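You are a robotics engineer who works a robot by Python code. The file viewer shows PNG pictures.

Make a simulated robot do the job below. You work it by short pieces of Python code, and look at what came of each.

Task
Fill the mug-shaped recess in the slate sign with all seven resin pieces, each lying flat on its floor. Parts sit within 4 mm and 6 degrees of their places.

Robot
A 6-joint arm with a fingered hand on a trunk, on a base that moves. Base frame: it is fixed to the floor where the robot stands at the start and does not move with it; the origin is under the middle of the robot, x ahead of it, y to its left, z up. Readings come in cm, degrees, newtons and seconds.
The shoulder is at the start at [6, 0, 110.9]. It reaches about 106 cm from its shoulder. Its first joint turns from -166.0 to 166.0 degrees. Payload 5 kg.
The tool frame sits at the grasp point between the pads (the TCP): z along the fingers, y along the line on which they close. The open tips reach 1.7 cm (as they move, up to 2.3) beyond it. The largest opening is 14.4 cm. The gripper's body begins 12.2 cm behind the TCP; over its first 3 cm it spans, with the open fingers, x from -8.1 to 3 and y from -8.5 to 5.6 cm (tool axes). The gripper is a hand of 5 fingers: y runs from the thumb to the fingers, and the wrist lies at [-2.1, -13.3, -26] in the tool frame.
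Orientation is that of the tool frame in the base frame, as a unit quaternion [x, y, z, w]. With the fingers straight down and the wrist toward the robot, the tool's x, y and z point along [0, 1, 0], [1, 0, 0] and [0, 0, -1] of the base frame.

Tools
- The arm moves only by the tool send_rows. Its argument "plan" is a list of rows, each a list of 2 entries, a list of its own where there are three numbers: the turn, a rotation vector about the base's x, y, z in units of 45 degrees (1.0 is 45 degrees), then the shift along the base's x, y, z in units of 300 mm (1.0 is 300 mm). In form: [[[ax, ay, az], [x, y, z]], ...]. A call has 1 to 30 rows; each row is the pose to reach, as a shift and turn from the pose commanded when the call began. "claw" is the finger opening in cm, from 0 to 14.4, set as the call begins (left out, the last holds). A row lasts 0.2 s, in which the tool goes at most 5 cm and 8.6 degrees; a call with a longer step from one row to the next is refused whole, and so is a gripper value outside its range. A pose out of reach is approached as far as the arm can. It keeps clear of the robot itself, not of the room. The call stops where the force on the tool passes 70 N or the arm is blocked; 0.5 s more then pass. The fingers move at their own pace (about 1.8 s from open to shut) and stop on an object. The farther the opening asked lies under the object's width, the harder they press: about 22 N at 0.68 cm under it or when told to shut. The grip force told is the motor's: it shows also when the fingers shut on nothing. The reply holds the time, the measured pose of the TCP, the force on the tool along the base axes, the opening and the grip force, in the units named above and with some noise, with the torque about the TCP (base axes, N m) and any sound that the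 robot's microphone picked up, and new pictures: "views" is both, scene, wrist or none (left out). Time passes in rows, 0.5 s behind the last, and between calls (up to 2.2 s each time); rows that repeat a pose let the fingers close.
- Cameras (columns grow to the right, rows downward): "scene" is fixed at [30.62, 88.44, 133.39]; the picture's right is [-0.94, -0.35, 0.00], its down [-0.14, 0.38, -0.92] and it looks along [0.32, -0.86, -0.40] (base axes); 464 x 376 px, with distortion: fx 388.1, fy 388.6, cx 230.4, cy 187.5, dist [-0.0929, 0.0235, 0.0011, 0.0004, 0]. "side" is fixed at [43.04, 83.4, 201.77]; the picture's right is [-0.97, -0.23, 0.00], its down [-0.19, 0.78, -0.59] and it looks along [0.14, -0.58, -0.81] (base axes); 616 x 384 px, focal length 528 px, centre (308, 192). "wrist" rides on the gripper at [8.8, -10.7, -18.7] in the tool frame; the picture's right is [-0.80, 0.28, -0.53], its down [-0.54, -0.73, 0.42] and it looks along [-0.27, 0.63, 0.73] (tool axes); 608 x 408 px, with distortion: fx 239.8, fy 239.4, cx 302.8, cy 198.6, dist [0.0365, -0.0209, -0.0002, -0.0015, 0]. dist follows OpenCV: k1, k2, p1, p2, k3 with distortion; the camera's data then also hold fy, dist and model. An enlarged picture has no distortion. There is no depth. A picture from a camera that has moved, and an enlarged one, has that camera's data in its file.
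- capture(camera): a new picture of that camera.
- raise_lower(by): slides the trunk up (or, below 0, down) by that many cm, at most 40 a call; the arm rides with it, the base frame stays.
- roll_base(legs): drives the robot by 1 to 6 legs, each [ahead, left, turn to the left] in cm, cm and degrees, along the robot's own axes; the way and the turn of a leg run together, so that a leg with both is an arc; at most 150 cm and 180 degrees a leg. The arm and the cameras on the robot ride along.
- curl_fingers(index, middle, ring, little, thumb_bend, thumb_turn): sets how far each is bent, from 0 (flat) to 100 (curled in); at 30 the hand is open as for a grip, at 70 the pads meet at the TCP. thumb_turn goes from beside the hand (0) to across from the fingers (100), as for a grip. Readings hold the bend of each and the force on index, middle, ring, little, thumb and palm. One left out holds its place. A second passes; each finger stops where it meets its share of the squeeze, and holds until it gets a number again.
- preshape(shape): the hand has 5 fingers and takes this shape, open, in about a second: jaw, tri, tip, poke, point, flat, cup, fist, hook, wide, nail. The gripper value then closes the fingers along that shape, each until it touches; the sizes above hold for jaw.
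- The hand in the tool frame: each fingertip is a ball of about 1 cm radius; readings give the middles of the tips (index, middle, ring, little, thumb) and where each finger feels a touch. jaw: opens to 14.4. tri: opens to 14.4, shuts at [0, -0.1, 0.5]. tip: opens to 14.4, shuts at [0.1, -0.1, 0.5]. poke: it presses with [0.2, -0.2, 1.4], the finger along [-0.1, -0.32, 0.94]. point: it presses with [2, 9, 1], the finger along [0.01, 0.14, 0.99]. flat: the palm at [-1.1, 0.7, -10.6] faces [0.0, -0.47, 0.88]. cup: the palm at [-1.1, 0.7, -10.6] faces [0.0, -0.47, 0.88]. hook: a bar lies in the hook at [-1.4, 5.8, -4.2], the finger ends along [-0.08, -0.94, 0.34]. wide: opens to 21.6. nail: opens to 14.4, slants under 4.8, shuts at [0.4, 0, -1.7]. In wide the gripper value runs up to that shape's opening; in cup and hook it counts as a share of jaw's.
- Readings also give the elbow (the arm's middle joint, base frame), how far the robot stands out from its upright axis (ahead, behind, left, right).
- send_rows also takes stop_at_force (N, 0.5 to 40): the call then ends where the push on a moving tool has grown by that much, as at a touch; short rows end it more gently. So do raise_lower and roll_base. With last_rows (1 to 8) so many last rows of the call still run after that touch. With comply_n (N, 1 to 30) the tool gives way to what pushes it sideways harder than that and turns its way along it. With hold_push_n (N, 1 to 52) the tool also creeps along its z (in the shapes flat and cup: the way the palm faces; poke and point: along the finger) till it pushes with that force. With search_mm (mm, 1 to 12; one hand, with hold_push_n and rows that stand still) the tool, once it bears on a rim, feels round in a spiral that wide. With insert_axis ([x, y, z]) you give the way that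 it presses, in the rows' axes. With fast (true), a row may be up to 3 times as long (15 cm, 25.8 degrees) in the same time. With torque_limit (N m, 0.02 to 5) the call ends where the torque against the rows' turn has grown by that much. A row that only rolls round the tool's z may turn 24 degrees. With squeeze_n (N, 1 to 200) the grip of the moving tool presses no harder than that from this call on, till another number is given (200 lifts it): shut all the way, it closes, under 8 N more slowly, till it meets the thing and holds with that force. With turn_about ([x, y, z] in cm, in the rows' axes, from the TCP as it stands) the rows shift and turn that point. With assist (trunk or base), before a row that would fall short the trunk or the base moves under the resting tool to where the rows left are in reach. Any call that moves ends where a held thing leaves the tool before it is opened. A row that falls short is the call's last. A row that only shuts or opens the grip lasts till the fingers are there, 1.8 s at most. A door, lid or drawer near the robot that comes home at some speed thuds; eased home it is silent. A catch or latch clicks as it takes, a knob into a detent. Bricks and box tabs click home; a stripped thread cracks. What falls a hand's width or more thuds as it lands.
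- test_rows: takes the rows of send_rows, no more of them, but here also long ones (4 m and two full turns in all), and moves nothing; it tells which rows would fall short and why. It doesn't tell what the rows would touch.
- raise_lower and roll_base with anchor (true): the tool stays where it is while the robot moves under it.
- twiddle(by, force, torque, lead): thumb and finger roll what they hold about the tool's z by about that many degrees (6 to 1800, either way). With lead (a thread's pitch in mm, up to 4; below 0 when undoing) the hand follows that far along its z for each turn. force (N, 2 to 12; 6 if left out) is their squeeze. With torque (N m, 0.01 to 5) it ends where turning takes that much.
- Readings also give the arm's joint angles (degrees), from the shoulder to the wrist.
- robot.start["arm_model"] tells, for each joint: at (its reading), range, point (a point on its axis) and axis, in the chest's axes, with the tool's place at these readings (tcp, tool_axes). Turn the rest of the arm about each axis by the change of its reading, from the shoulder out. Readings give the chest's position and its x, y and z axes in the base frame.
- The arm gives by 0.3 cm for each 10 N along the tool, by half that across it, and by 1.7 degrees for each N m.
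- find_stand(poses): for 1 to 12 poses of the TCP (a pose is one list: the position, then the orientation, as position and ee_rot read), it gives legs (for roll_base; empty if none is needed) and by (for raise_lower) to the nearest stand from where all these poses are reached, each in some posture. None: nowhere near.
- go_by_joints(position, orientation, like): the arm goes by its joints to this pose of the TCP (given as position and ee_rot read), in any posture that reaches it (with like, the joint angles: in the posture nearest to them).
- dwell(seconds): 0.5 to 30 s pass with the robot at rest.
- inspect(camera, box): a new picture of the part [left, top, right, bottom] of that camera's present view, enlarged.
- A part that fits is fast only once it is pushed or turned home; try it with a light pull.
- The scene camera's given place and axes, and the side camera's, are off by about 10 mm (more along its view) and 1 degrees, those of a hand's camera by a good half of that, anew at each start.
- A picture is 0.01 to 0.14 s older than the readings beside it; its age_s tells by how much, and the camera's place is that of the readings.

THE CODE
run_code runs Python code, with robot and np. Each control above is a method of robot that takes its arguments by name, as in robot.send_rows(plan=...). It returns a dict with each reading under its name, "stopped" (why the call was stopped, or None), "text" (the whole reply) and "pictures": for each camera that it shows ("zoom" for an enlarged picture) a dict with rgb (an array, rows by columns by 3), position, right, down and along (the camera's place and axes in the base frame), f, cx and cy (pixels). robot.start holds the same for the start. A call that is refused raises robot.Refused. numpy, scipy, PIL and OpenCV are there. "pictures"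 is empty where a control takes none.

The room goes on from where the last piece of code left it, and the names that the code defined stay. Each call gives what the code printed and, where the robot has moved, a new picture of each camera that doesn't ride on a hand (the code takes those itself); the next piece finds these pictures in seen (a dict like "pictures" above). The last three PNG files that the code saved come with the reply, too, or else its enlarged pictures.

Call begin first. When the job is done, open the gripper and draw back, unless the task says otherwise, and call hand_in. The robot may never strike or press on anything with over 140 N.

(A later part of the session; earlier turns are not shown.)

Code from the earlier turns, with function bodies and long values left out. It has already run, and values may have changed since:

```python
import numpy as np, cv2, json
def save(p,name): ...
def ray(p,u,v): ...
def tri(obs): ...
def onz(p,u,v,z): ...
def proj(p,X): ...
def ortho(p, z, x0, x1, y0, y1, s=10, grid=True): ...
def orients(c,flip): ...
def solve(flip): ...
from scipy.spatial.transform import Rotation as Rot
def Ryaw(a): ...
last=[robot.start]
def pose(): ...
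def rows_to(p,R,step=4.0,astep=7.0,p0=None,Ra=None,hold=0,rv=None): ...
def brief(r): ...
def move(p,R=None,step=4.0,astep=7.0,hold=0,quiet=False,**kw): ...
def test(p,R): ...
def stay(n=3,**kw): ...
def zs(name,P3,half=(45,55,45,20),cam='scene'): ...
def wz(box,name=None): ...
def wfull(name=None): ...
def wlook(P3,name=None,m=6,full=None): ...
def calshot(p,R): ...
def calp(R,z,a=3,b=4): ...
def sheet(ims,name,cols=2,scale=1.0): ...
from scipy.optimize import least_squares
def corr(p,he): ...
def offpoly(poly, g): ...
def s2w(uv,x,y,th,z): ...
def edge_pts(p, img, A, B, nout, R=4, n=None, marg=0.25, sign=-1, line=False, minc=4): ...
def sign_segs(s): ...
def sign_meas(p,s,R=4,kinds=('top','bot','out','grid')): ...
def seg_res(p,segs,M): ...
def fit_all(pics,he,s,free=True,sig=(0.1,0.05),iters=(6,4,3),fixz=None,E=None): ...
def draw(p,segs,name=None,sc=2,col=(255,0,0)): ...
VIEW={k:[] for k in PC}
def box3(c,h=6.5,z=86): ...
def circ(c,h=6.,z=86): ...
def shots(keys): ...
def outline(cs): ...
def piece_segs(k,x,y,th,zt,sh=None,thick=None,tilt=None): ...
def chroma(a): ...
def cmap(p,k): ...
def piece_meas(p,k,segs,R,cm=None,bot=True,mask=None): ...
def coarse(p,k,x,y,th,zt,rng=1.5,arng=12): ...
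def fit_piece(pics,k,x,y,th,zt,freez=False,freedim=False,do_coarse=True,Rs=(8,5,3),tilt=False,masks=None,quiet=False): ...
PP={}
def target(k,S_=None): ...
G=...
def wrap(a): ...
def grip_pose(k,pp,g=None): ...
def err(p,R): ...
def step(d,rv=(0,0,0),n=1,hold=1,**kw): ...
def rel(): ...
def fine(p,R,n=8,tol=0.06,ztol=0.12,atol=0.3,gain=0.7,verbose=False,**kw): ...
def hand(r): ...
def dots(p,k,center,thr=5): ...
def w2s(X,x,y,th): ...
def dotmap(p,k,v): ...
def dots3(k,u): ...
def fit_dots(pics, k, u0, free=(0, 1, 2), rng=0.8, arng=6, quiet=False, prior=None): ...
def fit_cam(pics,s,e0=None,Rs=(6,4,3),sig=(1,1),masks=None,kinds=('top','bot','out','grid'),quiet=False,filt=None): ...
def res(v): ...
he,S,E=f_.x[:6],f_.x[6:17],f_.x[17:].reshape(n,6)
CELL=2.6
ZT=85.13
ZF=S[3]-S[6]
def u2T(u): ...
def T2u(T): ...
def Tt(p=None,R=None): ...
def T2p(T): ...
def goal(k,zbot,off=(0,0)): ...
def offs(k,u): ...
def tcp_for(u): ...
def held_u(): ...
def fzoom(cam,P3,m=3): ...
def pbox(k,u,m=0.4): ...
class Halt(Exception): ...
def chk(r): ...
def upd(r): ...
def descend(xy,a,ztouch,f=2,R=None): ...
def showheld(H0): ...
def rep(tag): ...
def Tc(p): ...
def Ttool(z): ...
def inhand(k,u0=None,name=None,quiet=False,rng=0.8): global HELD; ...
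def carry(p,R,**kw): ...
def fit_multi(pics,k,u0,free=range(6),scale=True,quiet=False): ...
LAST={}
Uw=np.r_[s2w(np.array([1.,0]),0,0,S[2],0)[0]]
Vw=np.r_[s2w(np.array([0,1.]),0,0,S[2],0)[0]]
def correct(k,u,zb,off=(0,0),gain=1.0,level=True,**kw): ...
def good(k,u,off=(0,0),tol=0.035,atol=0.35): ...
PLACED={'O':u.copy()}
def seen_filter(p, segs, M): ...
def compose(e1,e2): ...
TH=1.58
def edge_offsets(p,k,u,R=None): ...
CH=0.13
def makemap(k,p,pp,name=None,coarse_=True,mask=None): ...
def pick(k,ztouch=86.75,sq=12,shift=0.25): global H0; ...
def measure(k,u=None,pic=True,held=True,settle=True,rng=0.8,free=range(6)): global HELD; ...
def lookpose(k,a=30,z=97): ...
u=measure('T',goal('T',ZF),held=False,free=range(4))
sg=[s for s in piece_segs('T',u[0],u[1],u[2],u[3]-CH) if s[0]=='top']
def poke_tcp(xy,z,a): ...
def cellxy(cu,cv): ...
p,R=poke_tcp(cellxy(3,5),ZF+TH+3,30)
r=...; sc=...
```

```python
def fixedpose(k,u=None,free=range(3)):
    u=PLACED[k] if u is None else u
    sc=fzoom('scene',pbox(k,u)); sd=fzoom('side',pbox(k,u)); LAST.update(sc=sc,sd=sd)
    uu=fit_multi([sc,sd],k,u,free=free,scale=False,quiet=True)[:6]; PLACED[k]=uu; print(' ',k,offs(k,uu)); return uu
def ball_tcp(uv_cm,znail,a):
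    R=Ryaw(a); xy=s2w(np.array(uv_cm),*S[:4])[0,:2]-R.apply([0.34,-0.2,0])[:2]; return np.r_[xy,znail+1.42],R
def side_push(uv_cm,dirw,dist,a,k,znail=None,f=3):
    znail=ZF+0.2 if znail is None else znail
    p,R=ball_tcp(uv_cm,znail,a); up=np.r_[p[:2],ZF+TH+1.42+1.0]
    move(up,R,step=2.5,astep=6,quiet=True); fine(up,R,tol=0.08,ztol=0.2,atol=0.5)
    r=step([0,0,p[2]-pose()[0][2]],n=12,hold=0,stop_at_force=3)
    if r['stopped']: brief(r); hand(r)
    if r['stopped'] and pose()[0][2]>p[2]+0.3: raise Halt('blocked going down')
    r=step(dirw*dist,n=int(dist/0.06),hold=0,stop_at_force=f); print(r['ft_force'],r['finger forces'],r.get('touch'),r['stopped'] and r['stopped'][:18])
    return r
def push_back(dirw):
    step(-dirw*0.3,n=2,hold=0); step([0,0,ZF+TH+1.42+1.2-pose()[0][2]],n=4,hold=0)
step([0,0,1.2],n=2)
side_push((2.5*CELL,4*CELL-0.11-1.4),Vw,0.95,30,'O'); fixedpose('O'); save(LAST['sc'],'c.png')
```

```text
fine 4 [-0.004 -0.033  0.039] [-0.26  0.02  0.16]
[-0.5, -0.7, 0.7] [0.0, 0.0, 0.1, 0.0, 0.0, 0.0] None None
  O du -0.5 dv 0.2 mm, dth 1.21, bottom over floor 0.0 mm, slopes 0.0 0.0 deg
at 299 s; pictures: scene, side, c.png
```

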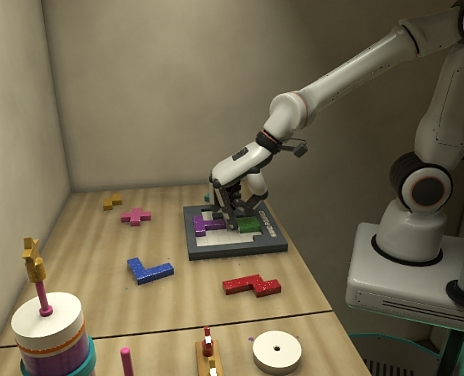

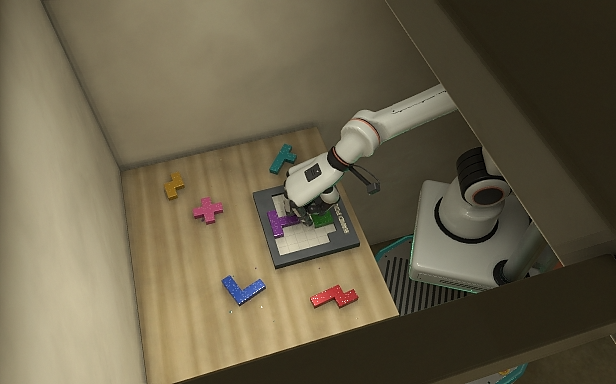

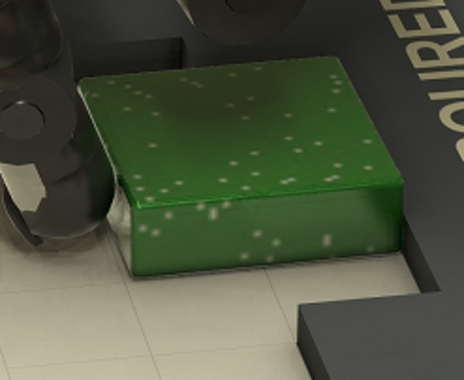

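```python
r=step(Vw*0.3,n=6,hold=0,stop_at_force=3); print(r['ft_force'],r['finger forces'],r['stopped']); fixedpose('O')
push_back(Vw)
side_push((2*CELL-1.3,5.25*CELL),Uw,0.9,30,'O'); fixedpose('O'); save(LAST['sd'],'c.png')
```

```text
[3.8, 3.2, 0.9] [4.6, 0.0, 0.0, 0.0, 0.0, 0.1] stopped in row 6: the force on the tool changed by as much as was asked; the commanded pose now lies on the row's line, as far along as the tool got
  O du 0.3 dv 1.2 mm, dth -0.30, bottom over floor 0.0 mm, slopes 0.0 0.0 deg
fine 1 [ 0.024  0.012 -0.051] [-0.07 -0.36 -0.25]
[-1.0, 2.1, 0.3] [2.8, 0.0, 0.0, 0.1, 0.0, 0.0] [[-0.29, -0.02, 0.49], None, None, None, None] stopped in row 11:
  O du 0.7 dv 0.5 mm, dth -0.13, bottom over floor 0.0 mm, slopes 0.0 0.0 deg
at 311 s; pictures: scene, side, c.png
```

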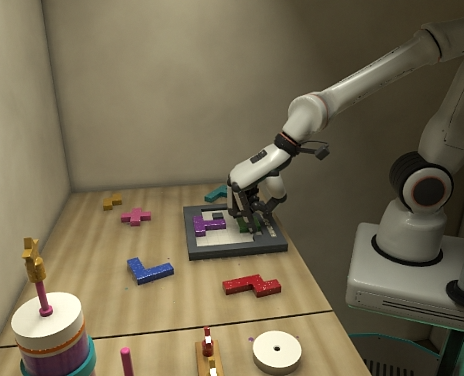

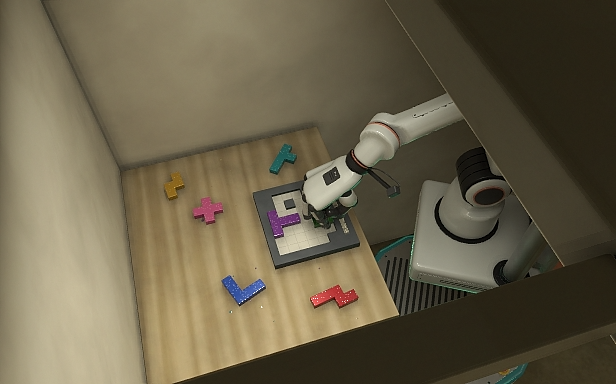

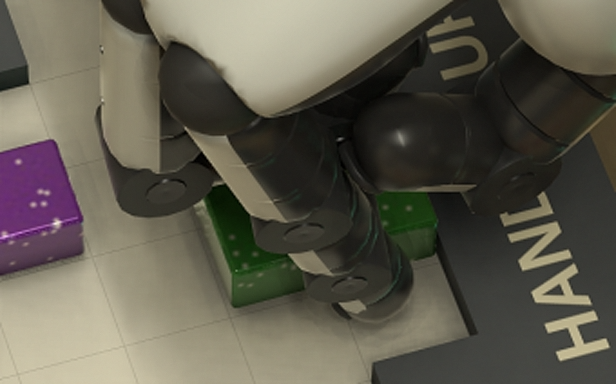

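```python
push_back(Uw); step([0,0,6],n=3)
upd(robot.preshape(shape='tri')); stay(3,claw=6.8)
move([80,12,100],Ryaw(25),hold=1)
def signcheck():
    out=[]
    for cam in ('scene','side'):
        pics=[fzoom(cam,s2w(np.array([(a,b),(a+9,b),(a,b+9),(a+9,b+9)]),*S[:4])) for a,b in ((-1,-1),(-1,8),(10,-1),(8,8))]
        Ms=[seen_filter(p,sign_segs(S),sign_meas(p,S,4)) for p in pics]
        def res(v):
            s=S.copy(); c=s2w(np.array([8,8.]),*S[:4])[0,:2]+v[0]*Uw[:2]+v[1]*Vw[:2]; s[2]+=v[2]; s[:2]=c-s2w(np.array([8,8.]),0,0,s[2],0)[0,:2]; sg=sign_segs(s)
            return np.concatenate([seg_res(p,sg,M) for p,M in zip(pics,Ms) if M])
        f=least_squares(res,np.zeros(3),loss='cauchy',f_scale=0.4); print('sign shift by',cam,(f.x*[10,10,1]).round(2),'n',len(f.fun),'med %.2f'%np.median(abs(f.fun)))
signcheck(); fixedpose('O'); fixedpose('T')
xy,a=grip_pose('Z',PP['Z']); print(xy,a)
Dn=np.array([.864,.504,0]); Sd=np.array([-.504,.864,0])
p=np.r_[xy,ZT+9]; print('depth',p@Dn,'side',p@Sd)
print(test(p,Ryaw(a))['text'])
```

```text
t 319.4 p [79.73, 12.32, 99.93] yaw 24.7 z [ 0.002  0.006 -1.   ] F [0.0, 0.9, -0.5] op 6.76 gf 0.0 stop None
sign shift by scene [ 0.07 -0.03  0.03] n 619 med 0.39
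sign shift by side [ 0.05 -0.01 -0.01] n 739 med 0.35
  O du 0.7 dv -0.2 mm, dth -0.99, bottom over floor 0.0 mm, slopes 0.0 0.0 deg
  T du 0.1 dv -0.7 mm, dth 0.02, bottom over floor 0.0 mm, slopes 0.0 0.0 deg
[97.89697183  7.51924004] 36.95007325197949
depth 88.3726806407159 side -42.84345041013187
every row is in reach
fingertips at the last pose, as now bent (base frame): [[101.1, 11.0, 93.3], [102.5, 9.1, 93.4], [99.6, 4.0, 101.8], [100.5, 2.6, 102.7], [94.7, 4.7, 93.6]]
at 319 s; pictures: scene, side, 602_zoom.png, 603_zoom.png, 604_zoom.png
```

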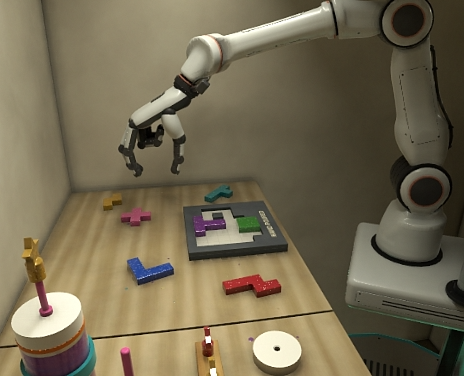

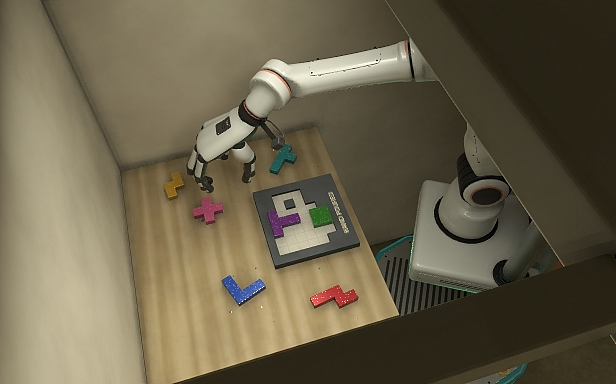

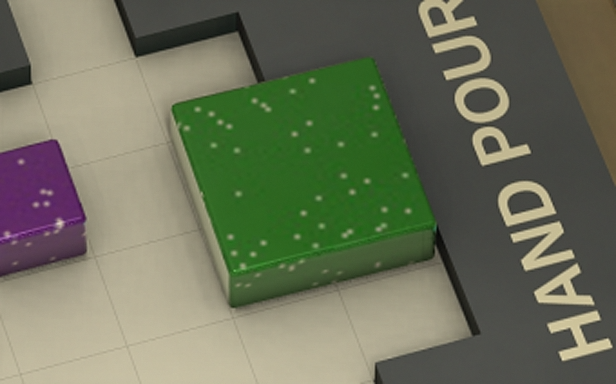

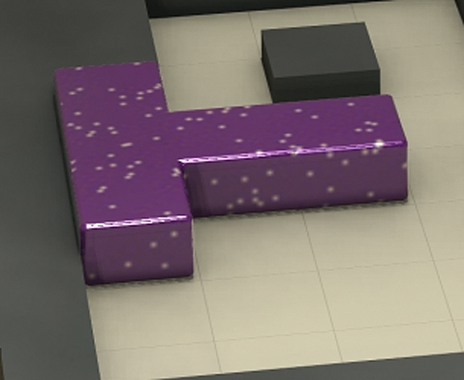

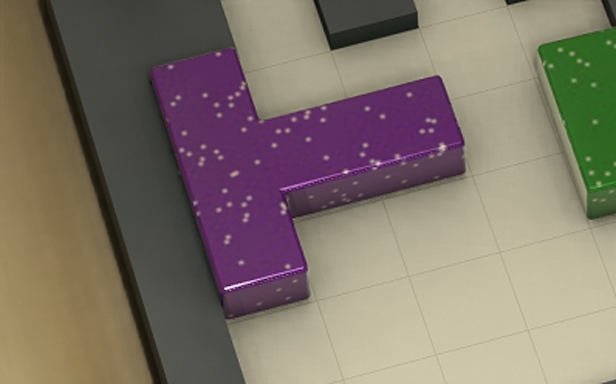

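```python
move([88,11,ZT+10],Ryaw(25),hold=1,claw=10,stop_at_force=6)
upd(robot.dwell(seconds=0.5)); F=corr(wfull(),he)
zx=corr(wlook(pbox('X',np.r_[PP['X'],ZT+TH]),full=F,m=3),he)
move([95,6,ZT+10],Ryaw(25),hold=1,stop_at_force=6)
upd(robot.dwell(seconds=0.5)); F=corr(wfull('f.png'),he)
zz=corr(wlook(pbox('Z',np.r_[PP['Z'],ZT+TH]),full=F,m=3),he); zx2=corr(wlook(pbox('X',np.r_[PP['X'],ZT+TH]),full=F,m=3),he)
sheet([zx['rgb'],zz['rgb'],zx2['rgb']],'sh.png')
save(robot.inspect(camera='side',box=[110,40,350,220])['pictures']['zoom'],'b.png')
```

```text
t 323.7 p [88.41, 10.81, 94.95] yaw 24.7 z [-0.003 -0.005 -1.   ] F [0.0, 0.2, 0.5] op 9.93 gf 0.0 stop None
t 328.1 p [94.82, 5.81, 95.11] yaw 25.4 z [-0.    -0.004 -1.   ] F [0.2, 0.1, 0.2] op 9.93 gf 0.1 stop None
at 329 s; pictures: scene, side, f.png, sh.png, b.png
```

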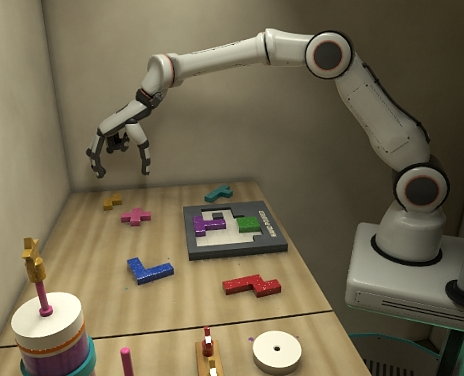

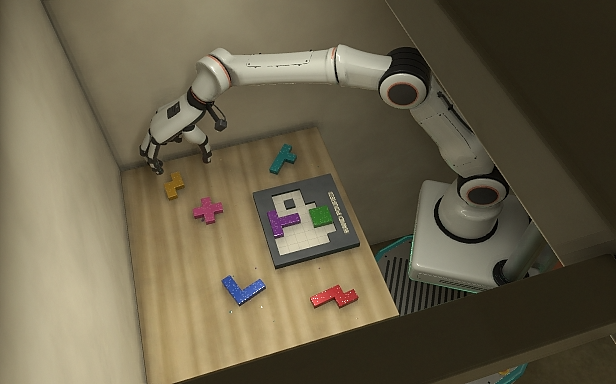

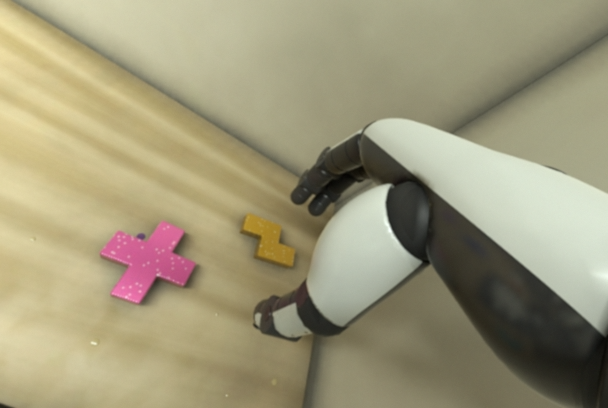

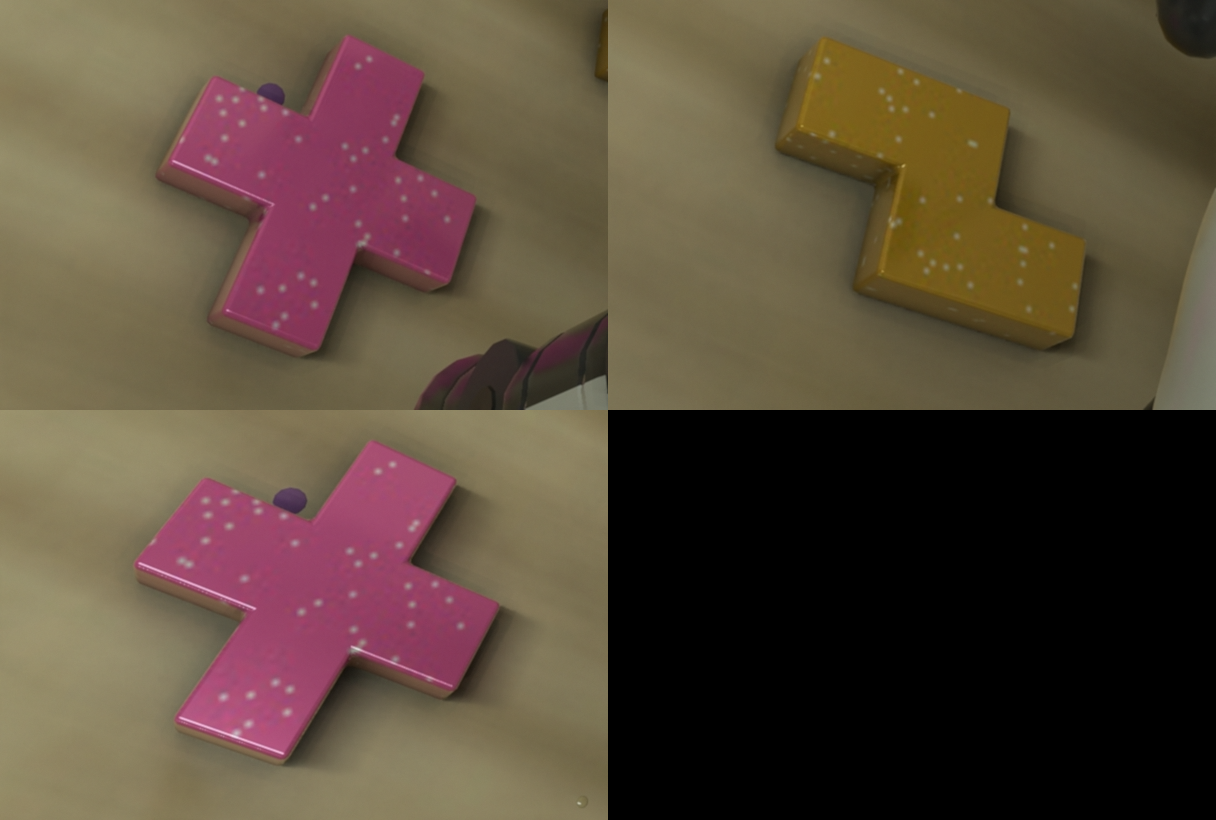

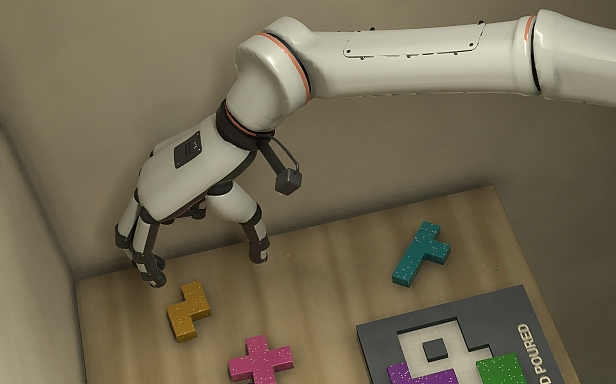

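```python
ims=[]
v,im=makemap('X',zx2,PP['X']); ims.append(im); PP['X']=v[:3]
for p in (zx2,zx):
    uu=fit_dots([p],'X',np.r_[PP['X'],ZT+TH],free=range(4)); uu[3]-=CH
    print([(int(o[5][0]),int(o[5][1]),round(o[1],2),round(o[2]*10,2)) for o in edge_offsets(p,'X',uu)])
v,im=makemap('Z',zz,PP['Z']); ims.append(im); PP['Z']=v[:3]
for p in (zz,corr(VIEW['Z'][0],he)):
    uu=fit_dots([p],'Z',np.r_[PP['Z'],ZT+TH],free=range(4)); uu[3]-=CH
    print([(int(o[5][0]),int(o[5][1]),round(o[1],2),round(o[2]*10,2)) for o in edge_offsets(p,'Z',uu)])
sheet(ims,'sh.png')
AM=robot.start['arm_model']
def fk(q=None):
    r=last[0]; q=r['joint angles'] if q is None else q
    Pn=np.array(AM['point'],float); Ax=np.array(AM['axis'],float)
    for i in range(7):
        if np.linalg.norm(Ax[i])<.5: continue
        Rr=Rot.from_rotvec(Ax[i]/np.linalg.norm(Ax[i])*(q[i]-AM['at'][i]),degrees=True)
        Pn[i+1:]=Rr.apply(Pn[i+1:]-Pn[i])+Pn[i] if i<6 else Pn[i+1:]
        if i<6: Ax[i+1:]=Rr.apply(Ax[i+1:])
    Mx=np.array(r['chest axes']); return Pn@Mx+r['chest position'],Ax@Mx
Pn,Ax=fk(); print(Pn[4:].round(1),Ax[4:].round(2),Pn[5]@Sd)
ims=[]
for cam in ('scene','side'):
    z=fzoom(cam,Pn[5]+np.array([[12,0,0],[-12,0,0],[0,0,12],[0,0,-12]]))
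    sg=[('a',Pn[5],Pn[5]+Ax[5]*t) for t in (-8,8)]+[('a',Pn[5]+Ax[5]*t,Pn[5]+Ax[5]*t+[0,0,.7]) for t in range(-8,9,2)]
    im=draw(z,sg,sc=1); c=proj(z,Pn[5])[0]; s=z['f']/((Pn[5]-z['position'])@z['along'])
    for rr in (5,7): cv2.circle(im,(int(c[0]),int(c[1])),int(rr*s),(0,255,0),1)
    ims.append(im)
sheet(ims,'b.png')
```

```text
X [ 86.697  12.89  -60.767  86.818   0.085   1.58    0.      0.   ] n 72 med 0.36
X 36 dots
X dots [ 86.697  12.89  -60.767  86.948   0.      0.   ] n [36] of 36 med 0.00
[(0, -1, np.float64(-0.29), np.float64(0.22)), (-1, 0, np.float64(-0.1), np.float64(0.06)), (0, -1, np.float64(-0.38), np.float64(0.02)), (1, 0, np.float64(0.01), np.float64(0.23)), (0, -1, np.float64(-0.29), np.float64(0.12)), (1, 0, np.float64(-0.09), np.float64(-0.05)), (0, 1, np.float64(0.2), np.float64(0.16)), (1, 0, np.float64(0.01), np.float64(0.11)), (0, 1, np.float64(0.1), np.float64(-0.07)), (-1, 0, np.float64(-0.1), np.float64(-0.01)), (0, 1, np.float64(0.2), np.float64(-1.61)), (-1, 0, np.float64(-0.19), np.float64(-0.19))]
X dots [ 86.639  12.873 -60.648  86.864   0.      0.   ] n [36] of 36 med 0.03
[(0, -1, np.float64(-0.4), np.float64(0.34)), (-1, 0, np.float64(0.18), np.float64(0.07)), (0, -1, np.float64(-0.5), np.float64(0.11)), (1, 0, np.float64(-0.27), np.float64(0.48)), (0, -1, np.float64(-0.4), np.float64(0.17)), (1, 0, np.float64(-0.37), np.float64(0.31)), (0, 1, np.float64(0.31), np.float64(0.19)), (1, 0, np.float64(-0.27), np.float64(0.34)), (0, 1, np.float64(0.22), np.float64(-0.08)), (-1, 0, np.float64(0.18), np.float64(0.06)), (0, 1, np.float64(0.31), np.float64(0.07)), (-1, 0, np.float64(0.08), np.float64(-0.18))]
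Z [ 98.343   7.248 -53.148  86.776   0.085   1.58    0.      0.   ] n 79 med 0.28
Z 29 dots
Z dots [ 98.343   7.248 -53.148  86.906   0.      0.   ] n [29] of 29 med 0.00
[(0, -1, np.float64(-0.56), np.float64(0.02)), (1, 0, np.float64(-0.45), np.float64(0.06)), (0, -1, np.float64(-0.46), np.float64(0.24)), (1, 0, np.float64(-0.54), np.float64(-0.1)), (0, 1, np.float64(0.37), np.float64(0.04)), (-1, 0, np.float64(0.36), np.float64(0.12)), (0, 1, np.float64(0.47), np.float64(0.27)), (-1, 0, np.float64(0.26), np.float64(-0.06))]
Z dots [ 98.218   7.187 -53.106  86.893   0.      0.   ] n [29] of 29 med 0.04
[(0, -1, np.float64(-0.63), np.float64(-0.03)), (1, 0, np.float64(-0.68), np.float64(0.1)), (0, -1, np.float64(-0.55), np.float64(0.22)), (1, 0, np.float64(-0.76), np.float64(-0.04)), (0, 1, np.float64(0.47), np.float64(0.1)), (-1, 0, np.float64(0.61), np.float64(0.43)), (0, 1, np.float64(0.55), np.float64(0.19)), (-1, 0, np.float64(0.52), np.float64(0.23))]
[[ 56.5  -2.5 127.4]
 [ 83.8  -1.6 121.3]
 [ 87.6   0.2 115.7]] [[ 0.98  0.03 -0.22]
 [ 0.48  0.88 -0.02]
 [ 0.54  0.25 -0.8 ]] -43.584479467971576
at 329 s; pictures: sh.png, b.png
```

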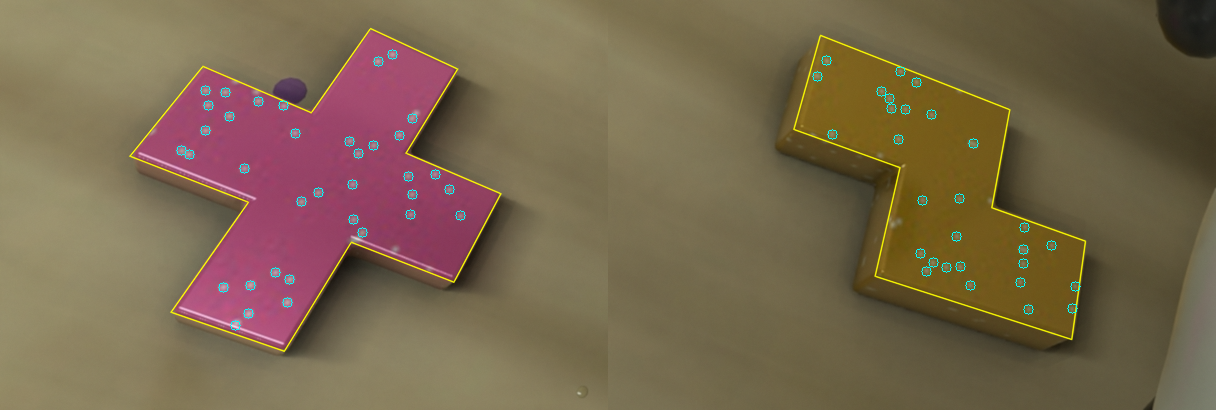

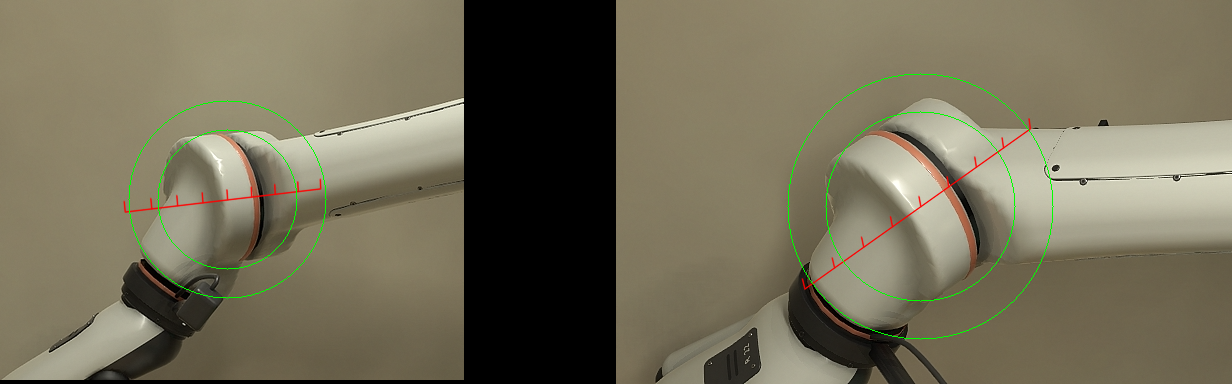

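```python
PP['Z']=np.array([98.42,7.24,-53.15]); G['Z']=((1.33,1),89,2,'tri')
xy,a=grip_pose('Z',PP['Z'])
move([*xy,ZT+7],Ryaw(a),step=1,astep=2,hold=3,claw=6.8,stop_at_force=4)
Pn,Ax=fk(); print('wrist side',Pn[5]@Sd,Pn[6]@Sd)
u=pick('Z',shift=0.2)
Pn,Ax=fk(); print('wrist side',Pn[5]@Sd,Pn[6]@Sd)
zs('c.png',[*u[:2],ZT+2],half=(30,30,30,18));
```

```text
t 331.2 p [98.36, 7.72, 92.13] yaw 35.5 z [-0.002  0.001 -1.   ] F [0.3, 0.2, 0.6] op 6.79 gf 0.1 stop None
wrist side -46.11517243252041 -45.708366985551734
t 332.1 p [98.13, 7.89, 89.45] yaw 36.0 z [-0.004  0.    -1.   ] F [0.1, -0.6, -0.1] op 6.79 gf 0.1 stop None
fine 1 [-0.073  0.011  0.03 ] [-0.15  0.21 -0.15]
t 336.4 p [98.41, 7.71, 86.69] yaw 36.0 z [ 0.002  0.004 -1.   ] F [0.2, -0.1, 1.0] op 6.81 gf 0.1 stop stopped in row 9: the force on the tool changed by as much as was asked; the commanded pose now lies on the row's line, as far along as the tool got
  op 6.81 ff [0.0, 0.1, 0.0, 0.0, 0.8, 0.1] tips [[1.23, 4.42, 0.57], [-1.16, 4.42, 0.48], [-0.02, -4.51, 0.37]] touch [None, None, None, None, [0.59, -5.11, 1.71]]
t 339.1 p [98.41, 7.72, 86.71] yaw 36.0 z [ 0.004  0.003 -1.   ] F [0.7, 0.1, 0.7] op 4.48 gf 12.3 stop None
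  op 4.48 ff [6.0, 5.6, 0.0, 0.0, 12.1, 0.0] tips [[1.21, 3.12, 0.65], [-1.11, 3.12, 0.44], [0.01, -3.6, 0.41]] touch [[1.12, 2.28, 0.63], [-1.2, 2.4, 0.49], None, None, [0.13, -2.8, 0.51]]
Z dots [ 98.395   7.202 -52.891  86.784  -0.002  -0.003] n [20] of 29 med 0.04
   held [-0.418 -0.284 -0.116] rot [0. 0. 0.] op 4.48 gf 12.3 [6.0, 5.6, 0.0, 0.0, 12.1, 0.0]
Z dots [ 98.365   7.301 -52.971  87.882  -0.002  -0.007] n [20] of 29 med 0.03
   held [-0.418 -0.278 -0.11 ] rot [ 0.16 -0.23 -0.  ] op 4.45 gf 12.0 [5.9, 5.5, 0.0, 0.0, 11.3, 0.0]
   held [-0.418 -0.279 -0.111] rot [ 0.17 -0.21 -0.01] op 4.45 gf 12.0 [5.9, 5.4, 0.1, 0.0, 11.3, 0.0]
  op 4.45 ff [5.9, 5.4, 0.1, 0.0, 11.3, 0.0] tips [[1.21, 3.12, 0.65], [-1.18, 3.19, 0.58], [0.01, -3.6, 0.41]] touch [[1.19, 2.26, 0.63], [-1.23, 2.46, 0.45], None, None, [0.06, -2.75, 0.43]]
wrist side -46.29389973937264 -45.86107928790237
at 341 s; pictures: scene, side, a.png, c.png
```

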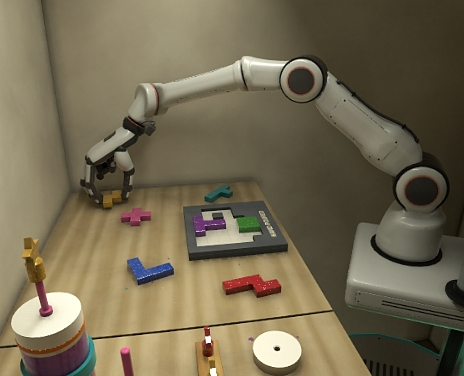

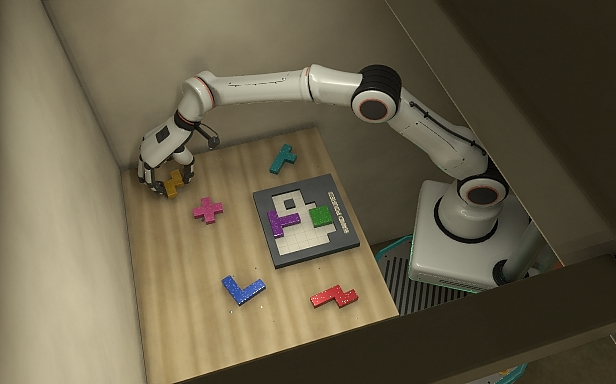

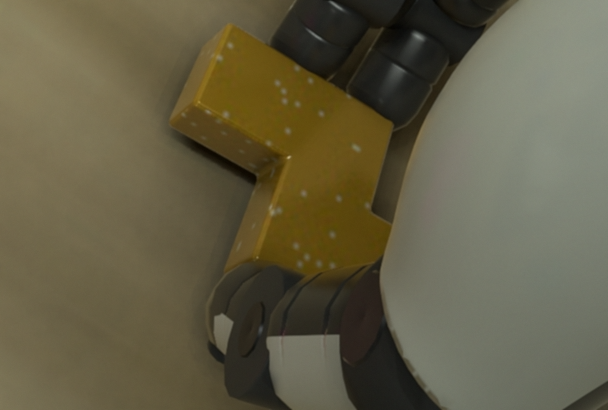

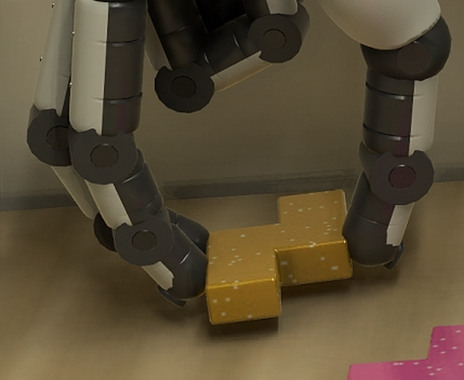

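```python
step([0,0,3.2],n=5)
off=(0.035,0.05)
p,R=tcp_for(goal('Z',ZF+TH+1.0,off)); carry(p,R,hold=1); hand(last[0])
u=measure('Z')
correct('Z',u,1.8,off); u=measure('Z')
```

```text
t 348.9 p [64.36, 17.66, 90.6] yaw 29.6 z [ 0.006  0.006 -1.   ] F [-0.5, 0.3, -0.5] op 4.56 gf 12.2 stop None
  op 4.56 ff [6.2, 5.9, 0.0, 0.0, 12.0, 0.1] tips [[1.26, 3.13, 0.57], [-1.31, 3.14, 0.52], [0.01, -3.6, 0.41]] touch [[1.24, 2.25, 0.63], [-1.27, 2.47, 0.47], None, None, [0.14, -2.83, 0.37]]
  multi n [20, 25, 28] scale 1.0059 bias [[0.54, -0.35], [0.21, 0.24], [0.04, -0.02]]
  wrist du 3.4 dv 1.2 mm, dth 0.04, bottom over floor 25.5 mm, slopes 0.7 -0.1 deg e [ 0.25  0.04 -0.02 -0.09  0.1   0.05]
  ALL   du 3.9 dv 0.6 mm, dth -0.01, bottom over floor 24.7 mm, slopes 0.6 -0.2 deg
move [-1.7  3.1 -6.6] [0.16 0.57 0.01] F [-0.6, 0.8, -0.4] ff [6.4, 5.6, 0.1, 0.0, 11.9, 0.0] 
  multi n [20, 25, 28] scale 1.0059 bias [[0.42, -0.28], [0.16, 0.18], [0.04, -0.0]]
  wrist du -3.2 dv 1.8 mm, dth -0.50, bottom over floor 18.3 mm, slopes 0.1 0.1 deg e [ 0.09  0.02  0.03 -0.03  0.11  0.11]
  ALL   du -2.8 dv 1.3 mm, dth -0.56, bottom over floor 17.6 mm, slopes -0.2 0.0 deg
at 351 s; pictures: scene, side, m.png
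```

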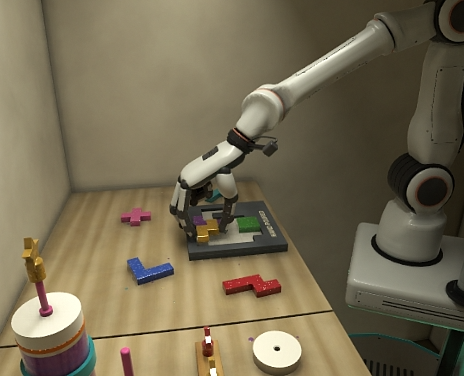

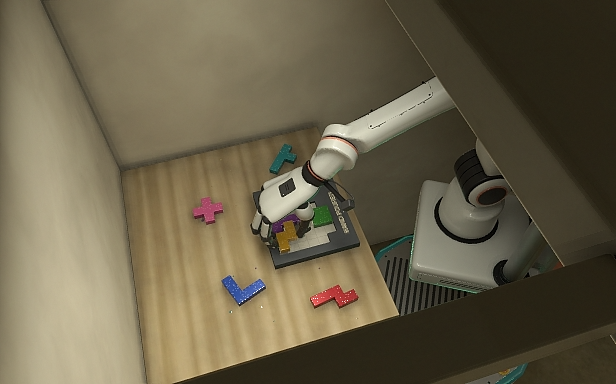

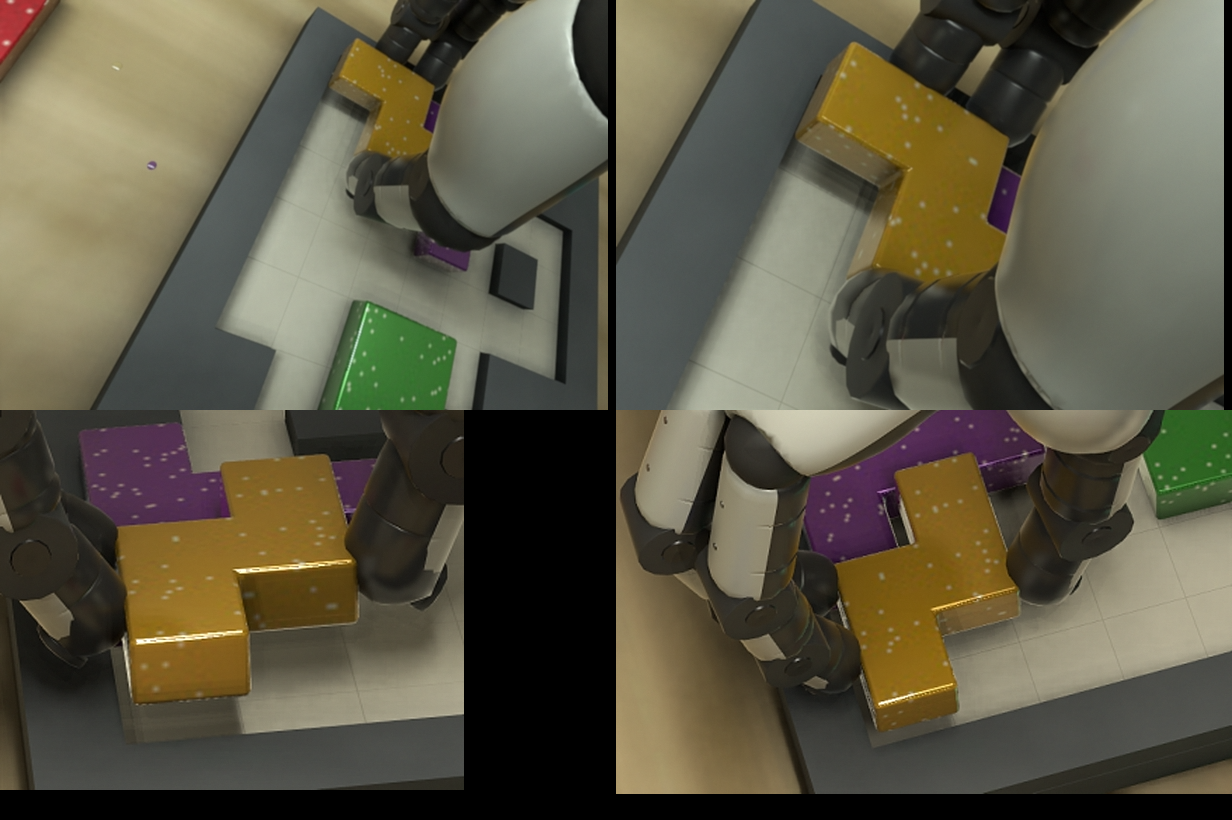

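```python
def servo(k,u,zb,off,n=8,gain=0.55,tol=0.04,atol=0.4,ztol=0.12,**kw):
    for i in range(n):
        if good(k,u,off,tol,atol) and abs(u[3]-TH-ZF-zb)<ztol and max(abs(u[4:6]))<0.015: break
        r=correct(k,u,zb,off,gain=gain,**kw); u=measure(k)
    return u
import io,contextlib
_m=measure
def measure(*a,**kw):
    buf=io.StringIO()
    try:
        with contextlib.redirect_stdout(buf): u=_m(*a,**kw)
    except Exception:
        print(buf.getvalue()); raise
    L=buf.getvalue().split('\n'); print(next(l for l in L if 'ALL' in l),'|',next(l for l in L if 'multi' in l)[8:].split('bias')[0],[l for l in L if '!!' in l] or ''); LAST['log']=buf.getvalue()
    return u
u=servo('Z',u,1.8,off)
```

```text
move [ 1.2 -1.3  0.2] [-0.01 -0.1   0.31] F [-0.4, -0.7, -0.3] ff [6.4, 5.7, 0.0, 0.1, 12.0, 0.1] 
  ALL   du -1.2 dv 0.6 mm, dth -0.05, bottom over floor 17.8 mm, slopes 0.3 0.1 deg | n [20, 25, 28] scale 1.0054  
move [ 0.5 -0.7  0.1] [-0.06  0.18  0.03] F [0.1, -0.2, -0.5] ff [6.5, 5.3, 0.0, 0.0, 11.7, 0.1] 
  ALL   du 1.5 dv 0.7 mm, dth 0.51, bottom over floor 17.2 mm, slopes -0.3 0.1 deg | n [20, 25, 27] scale 1.0060  
move [-0.2  0.6  0.4] [-0.05 -0.16 -0.28] F [0.5, 0.6, -0.9] ff [6.5, 5.3, 0.0, 0.0, 11.6, 0.0] 
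  ALL   du 0.0 dv 0.9 mm, dth 0.16, bottom over floor 17.7 mm, slopes -0.0 0.1 deg | n [20, 25, 28] scale 1.0054
at 356 s; pictures: scene, side, m.png
```

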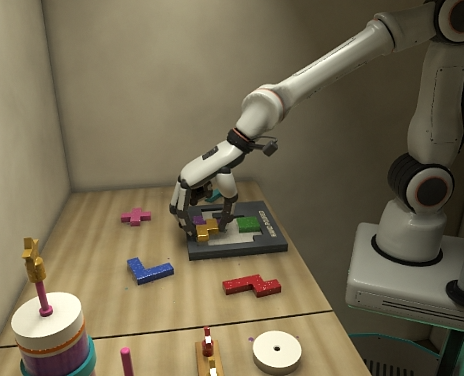

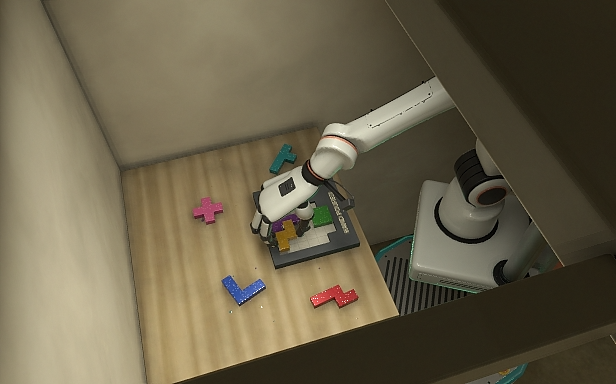

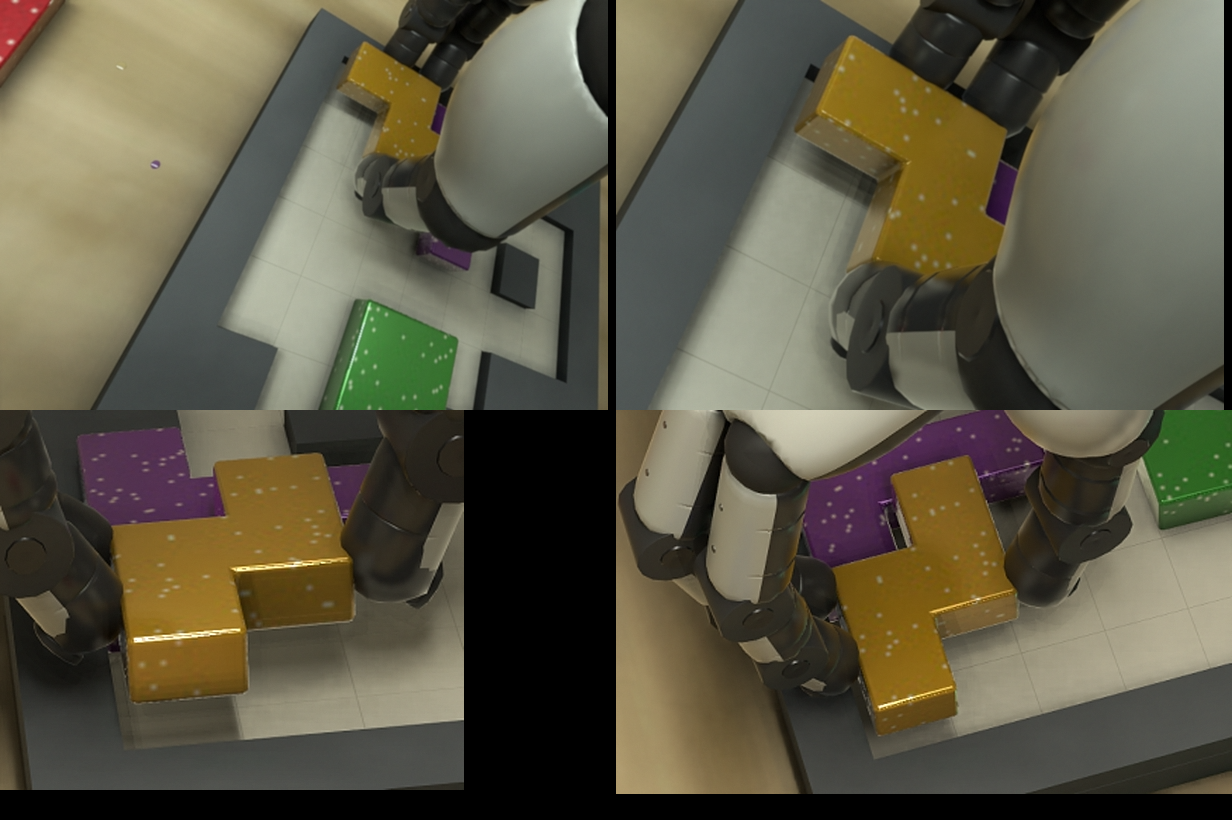

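```python
r=step([0,0,-0.45],n=5,hold=0,stop_at_force=2.5); print(r['ft_force'],r['stopped']); u=measure('Z')
r=correct('Z',u,0.88,off,gain=0.8); u=measure('Z')
u=servo('Z',u,0.88,off,ztol=0.1); hand(last[0]); fixedpose('T')
```

```text
[-0.5, 0.2, -1.0] None
  ALL   du 0.9 dv 0.3 mm, dth -0.25, bottom over floor 13.6 mm, slopes -0.1 0.2 deg | n [20, 26, 28] scale 1.0065  
move [-0.4  0.3 -3.8] [-0.14 -0.09  0.2 ] F [-0.4, 0.4, -0.7] ff [6.5, 5.0, 0.0, 0.1, 11.5, 0.0] 
  ALL   du -0.6 dv 0.1 mm, dth -0.23, bottom over floor 9.1 mm, slopes -0.1 0.1 deg | n [20, 26, 28] scale 1.0056  
move [ 0.1 -0.5 -0.2] [-0.08 -0.03  0.13] F [-0.2, -0.6, -0.1] ff [6.6, 5.0, 0.1, 0.0, 11.5, 0.0] 
  ALL   du 0.1 dv 0.6 mm, dth 0.25, bottom over floor 8.3 mm, slopes 0.0 -0.4 deg | n [20, 26, 28] scale 1.0061  
  op 4.57 ff [6.4, 5.0, 0.0, 0.0, 11.5, 0.1] tips [[1.22, 3.16, 0.59], [-1.17, 3.28, 0.55], [-0.01, -3.62, 0.43]] touch [[1.21, 2.25, 0.59], [-1.29, 2.33, 0.47], None, None, [0.01, -2.79, 0.36]]
  T du 0.0 dv -0.7 mm, dth 0.01, bottom over floor 0.0 mm, slopes 0.0 0.0 deg
at 360 s; pictures: scene, side, m.png
```

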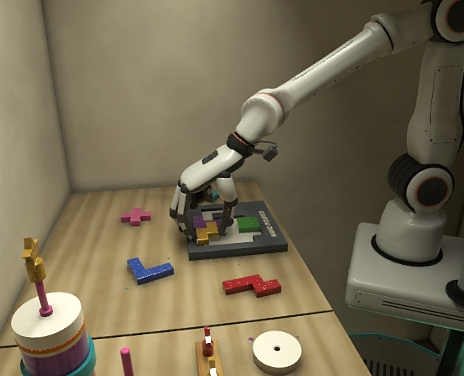

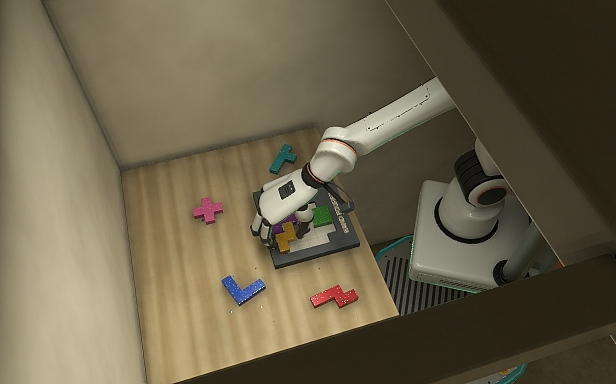

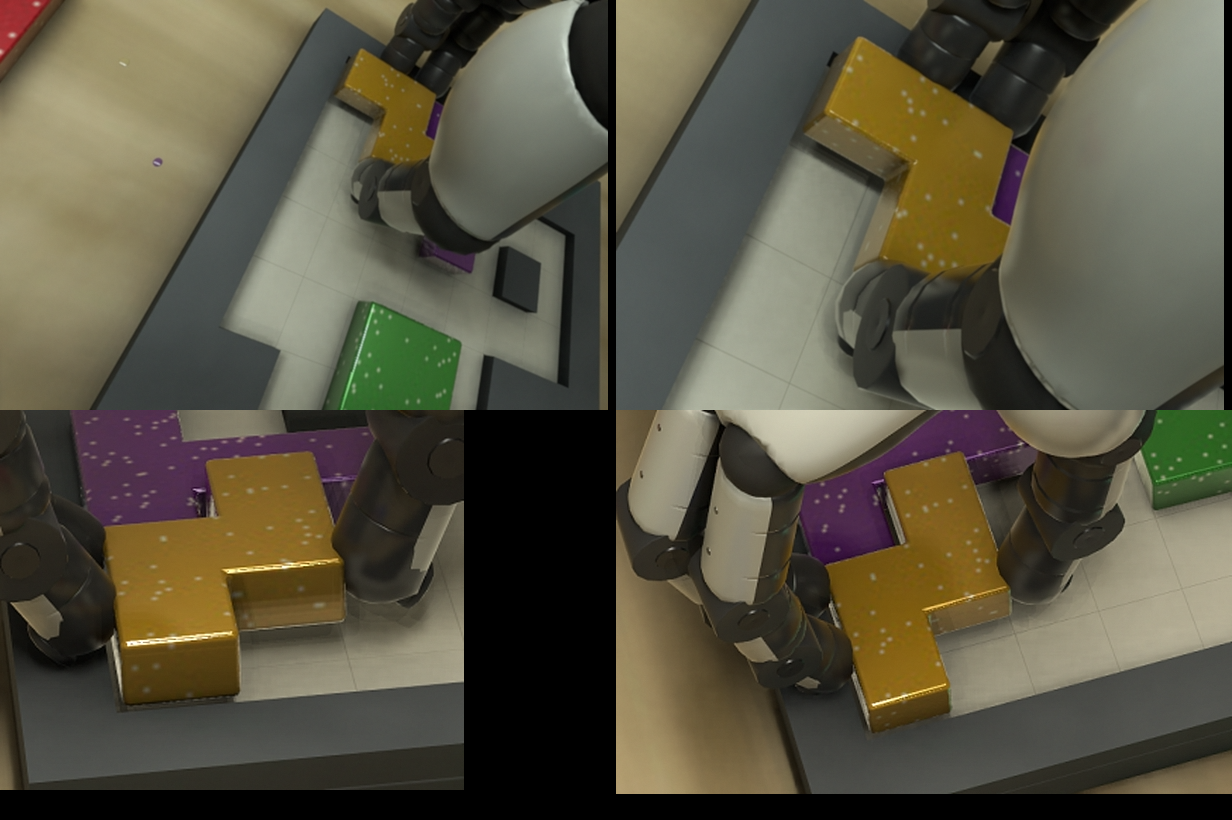

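```python
def release(k,claw,a=30):
    r=stay(5,claw=claw); hand(r)
    r=step([0,0,2],n=5,stop_at_force=3); step([0,0,4],n=3)
    PLACED[k]=goal(k,ZF)
    move(*lookpose(k,a),hold=1)
    u=measure(k,goal(k,ZF+0.1),held=False); print(LAST['log']); PLACED[k]=u
    return u
u=release('Z',6.2)
```

```text
op 6.14 ff [0.1, 0.1, 0.0, 0.0, 0.0, 0.0] tips [[1.19, 4.09, 0.6], [-1.19, 4.16, 0.57], [0.05, -4.18, 0.45]] touch None
t 365.4 p [69.68, 13.82, 97.05] yaw 29.8 z [ 0.     0.004 -1.   ] F [0.2, -0.1, -0.2] op 6.21 gf 0.0 stop None
  ALL   du 0.4 dv 0.3 mm, dth -0.79, bottom over floor 0.1 mm, slopes -0.0 0.1 deg | n [28, 26, 27] scale 1.0059  
  multi n [28, 26, 27] scale 1.0059 bias [[0.1, -0.15], [0.28, 0.03], [-0.15, -0.03]]
  wrist du 0.3 dv 0.8 mm, dth -0.75, bottom over floor 1.4 mm, slopes 0.2 0.2 deg e [-0.11  0.04  0.09  0.07  0.01  0.02]
  ALL   du 0.4 dv 0.3 mm, dth -0.79, bottom over floor 0.1 mm, slopes -0.0 0.1 deg
at 366 s; pictures: scene, side, m.png
```

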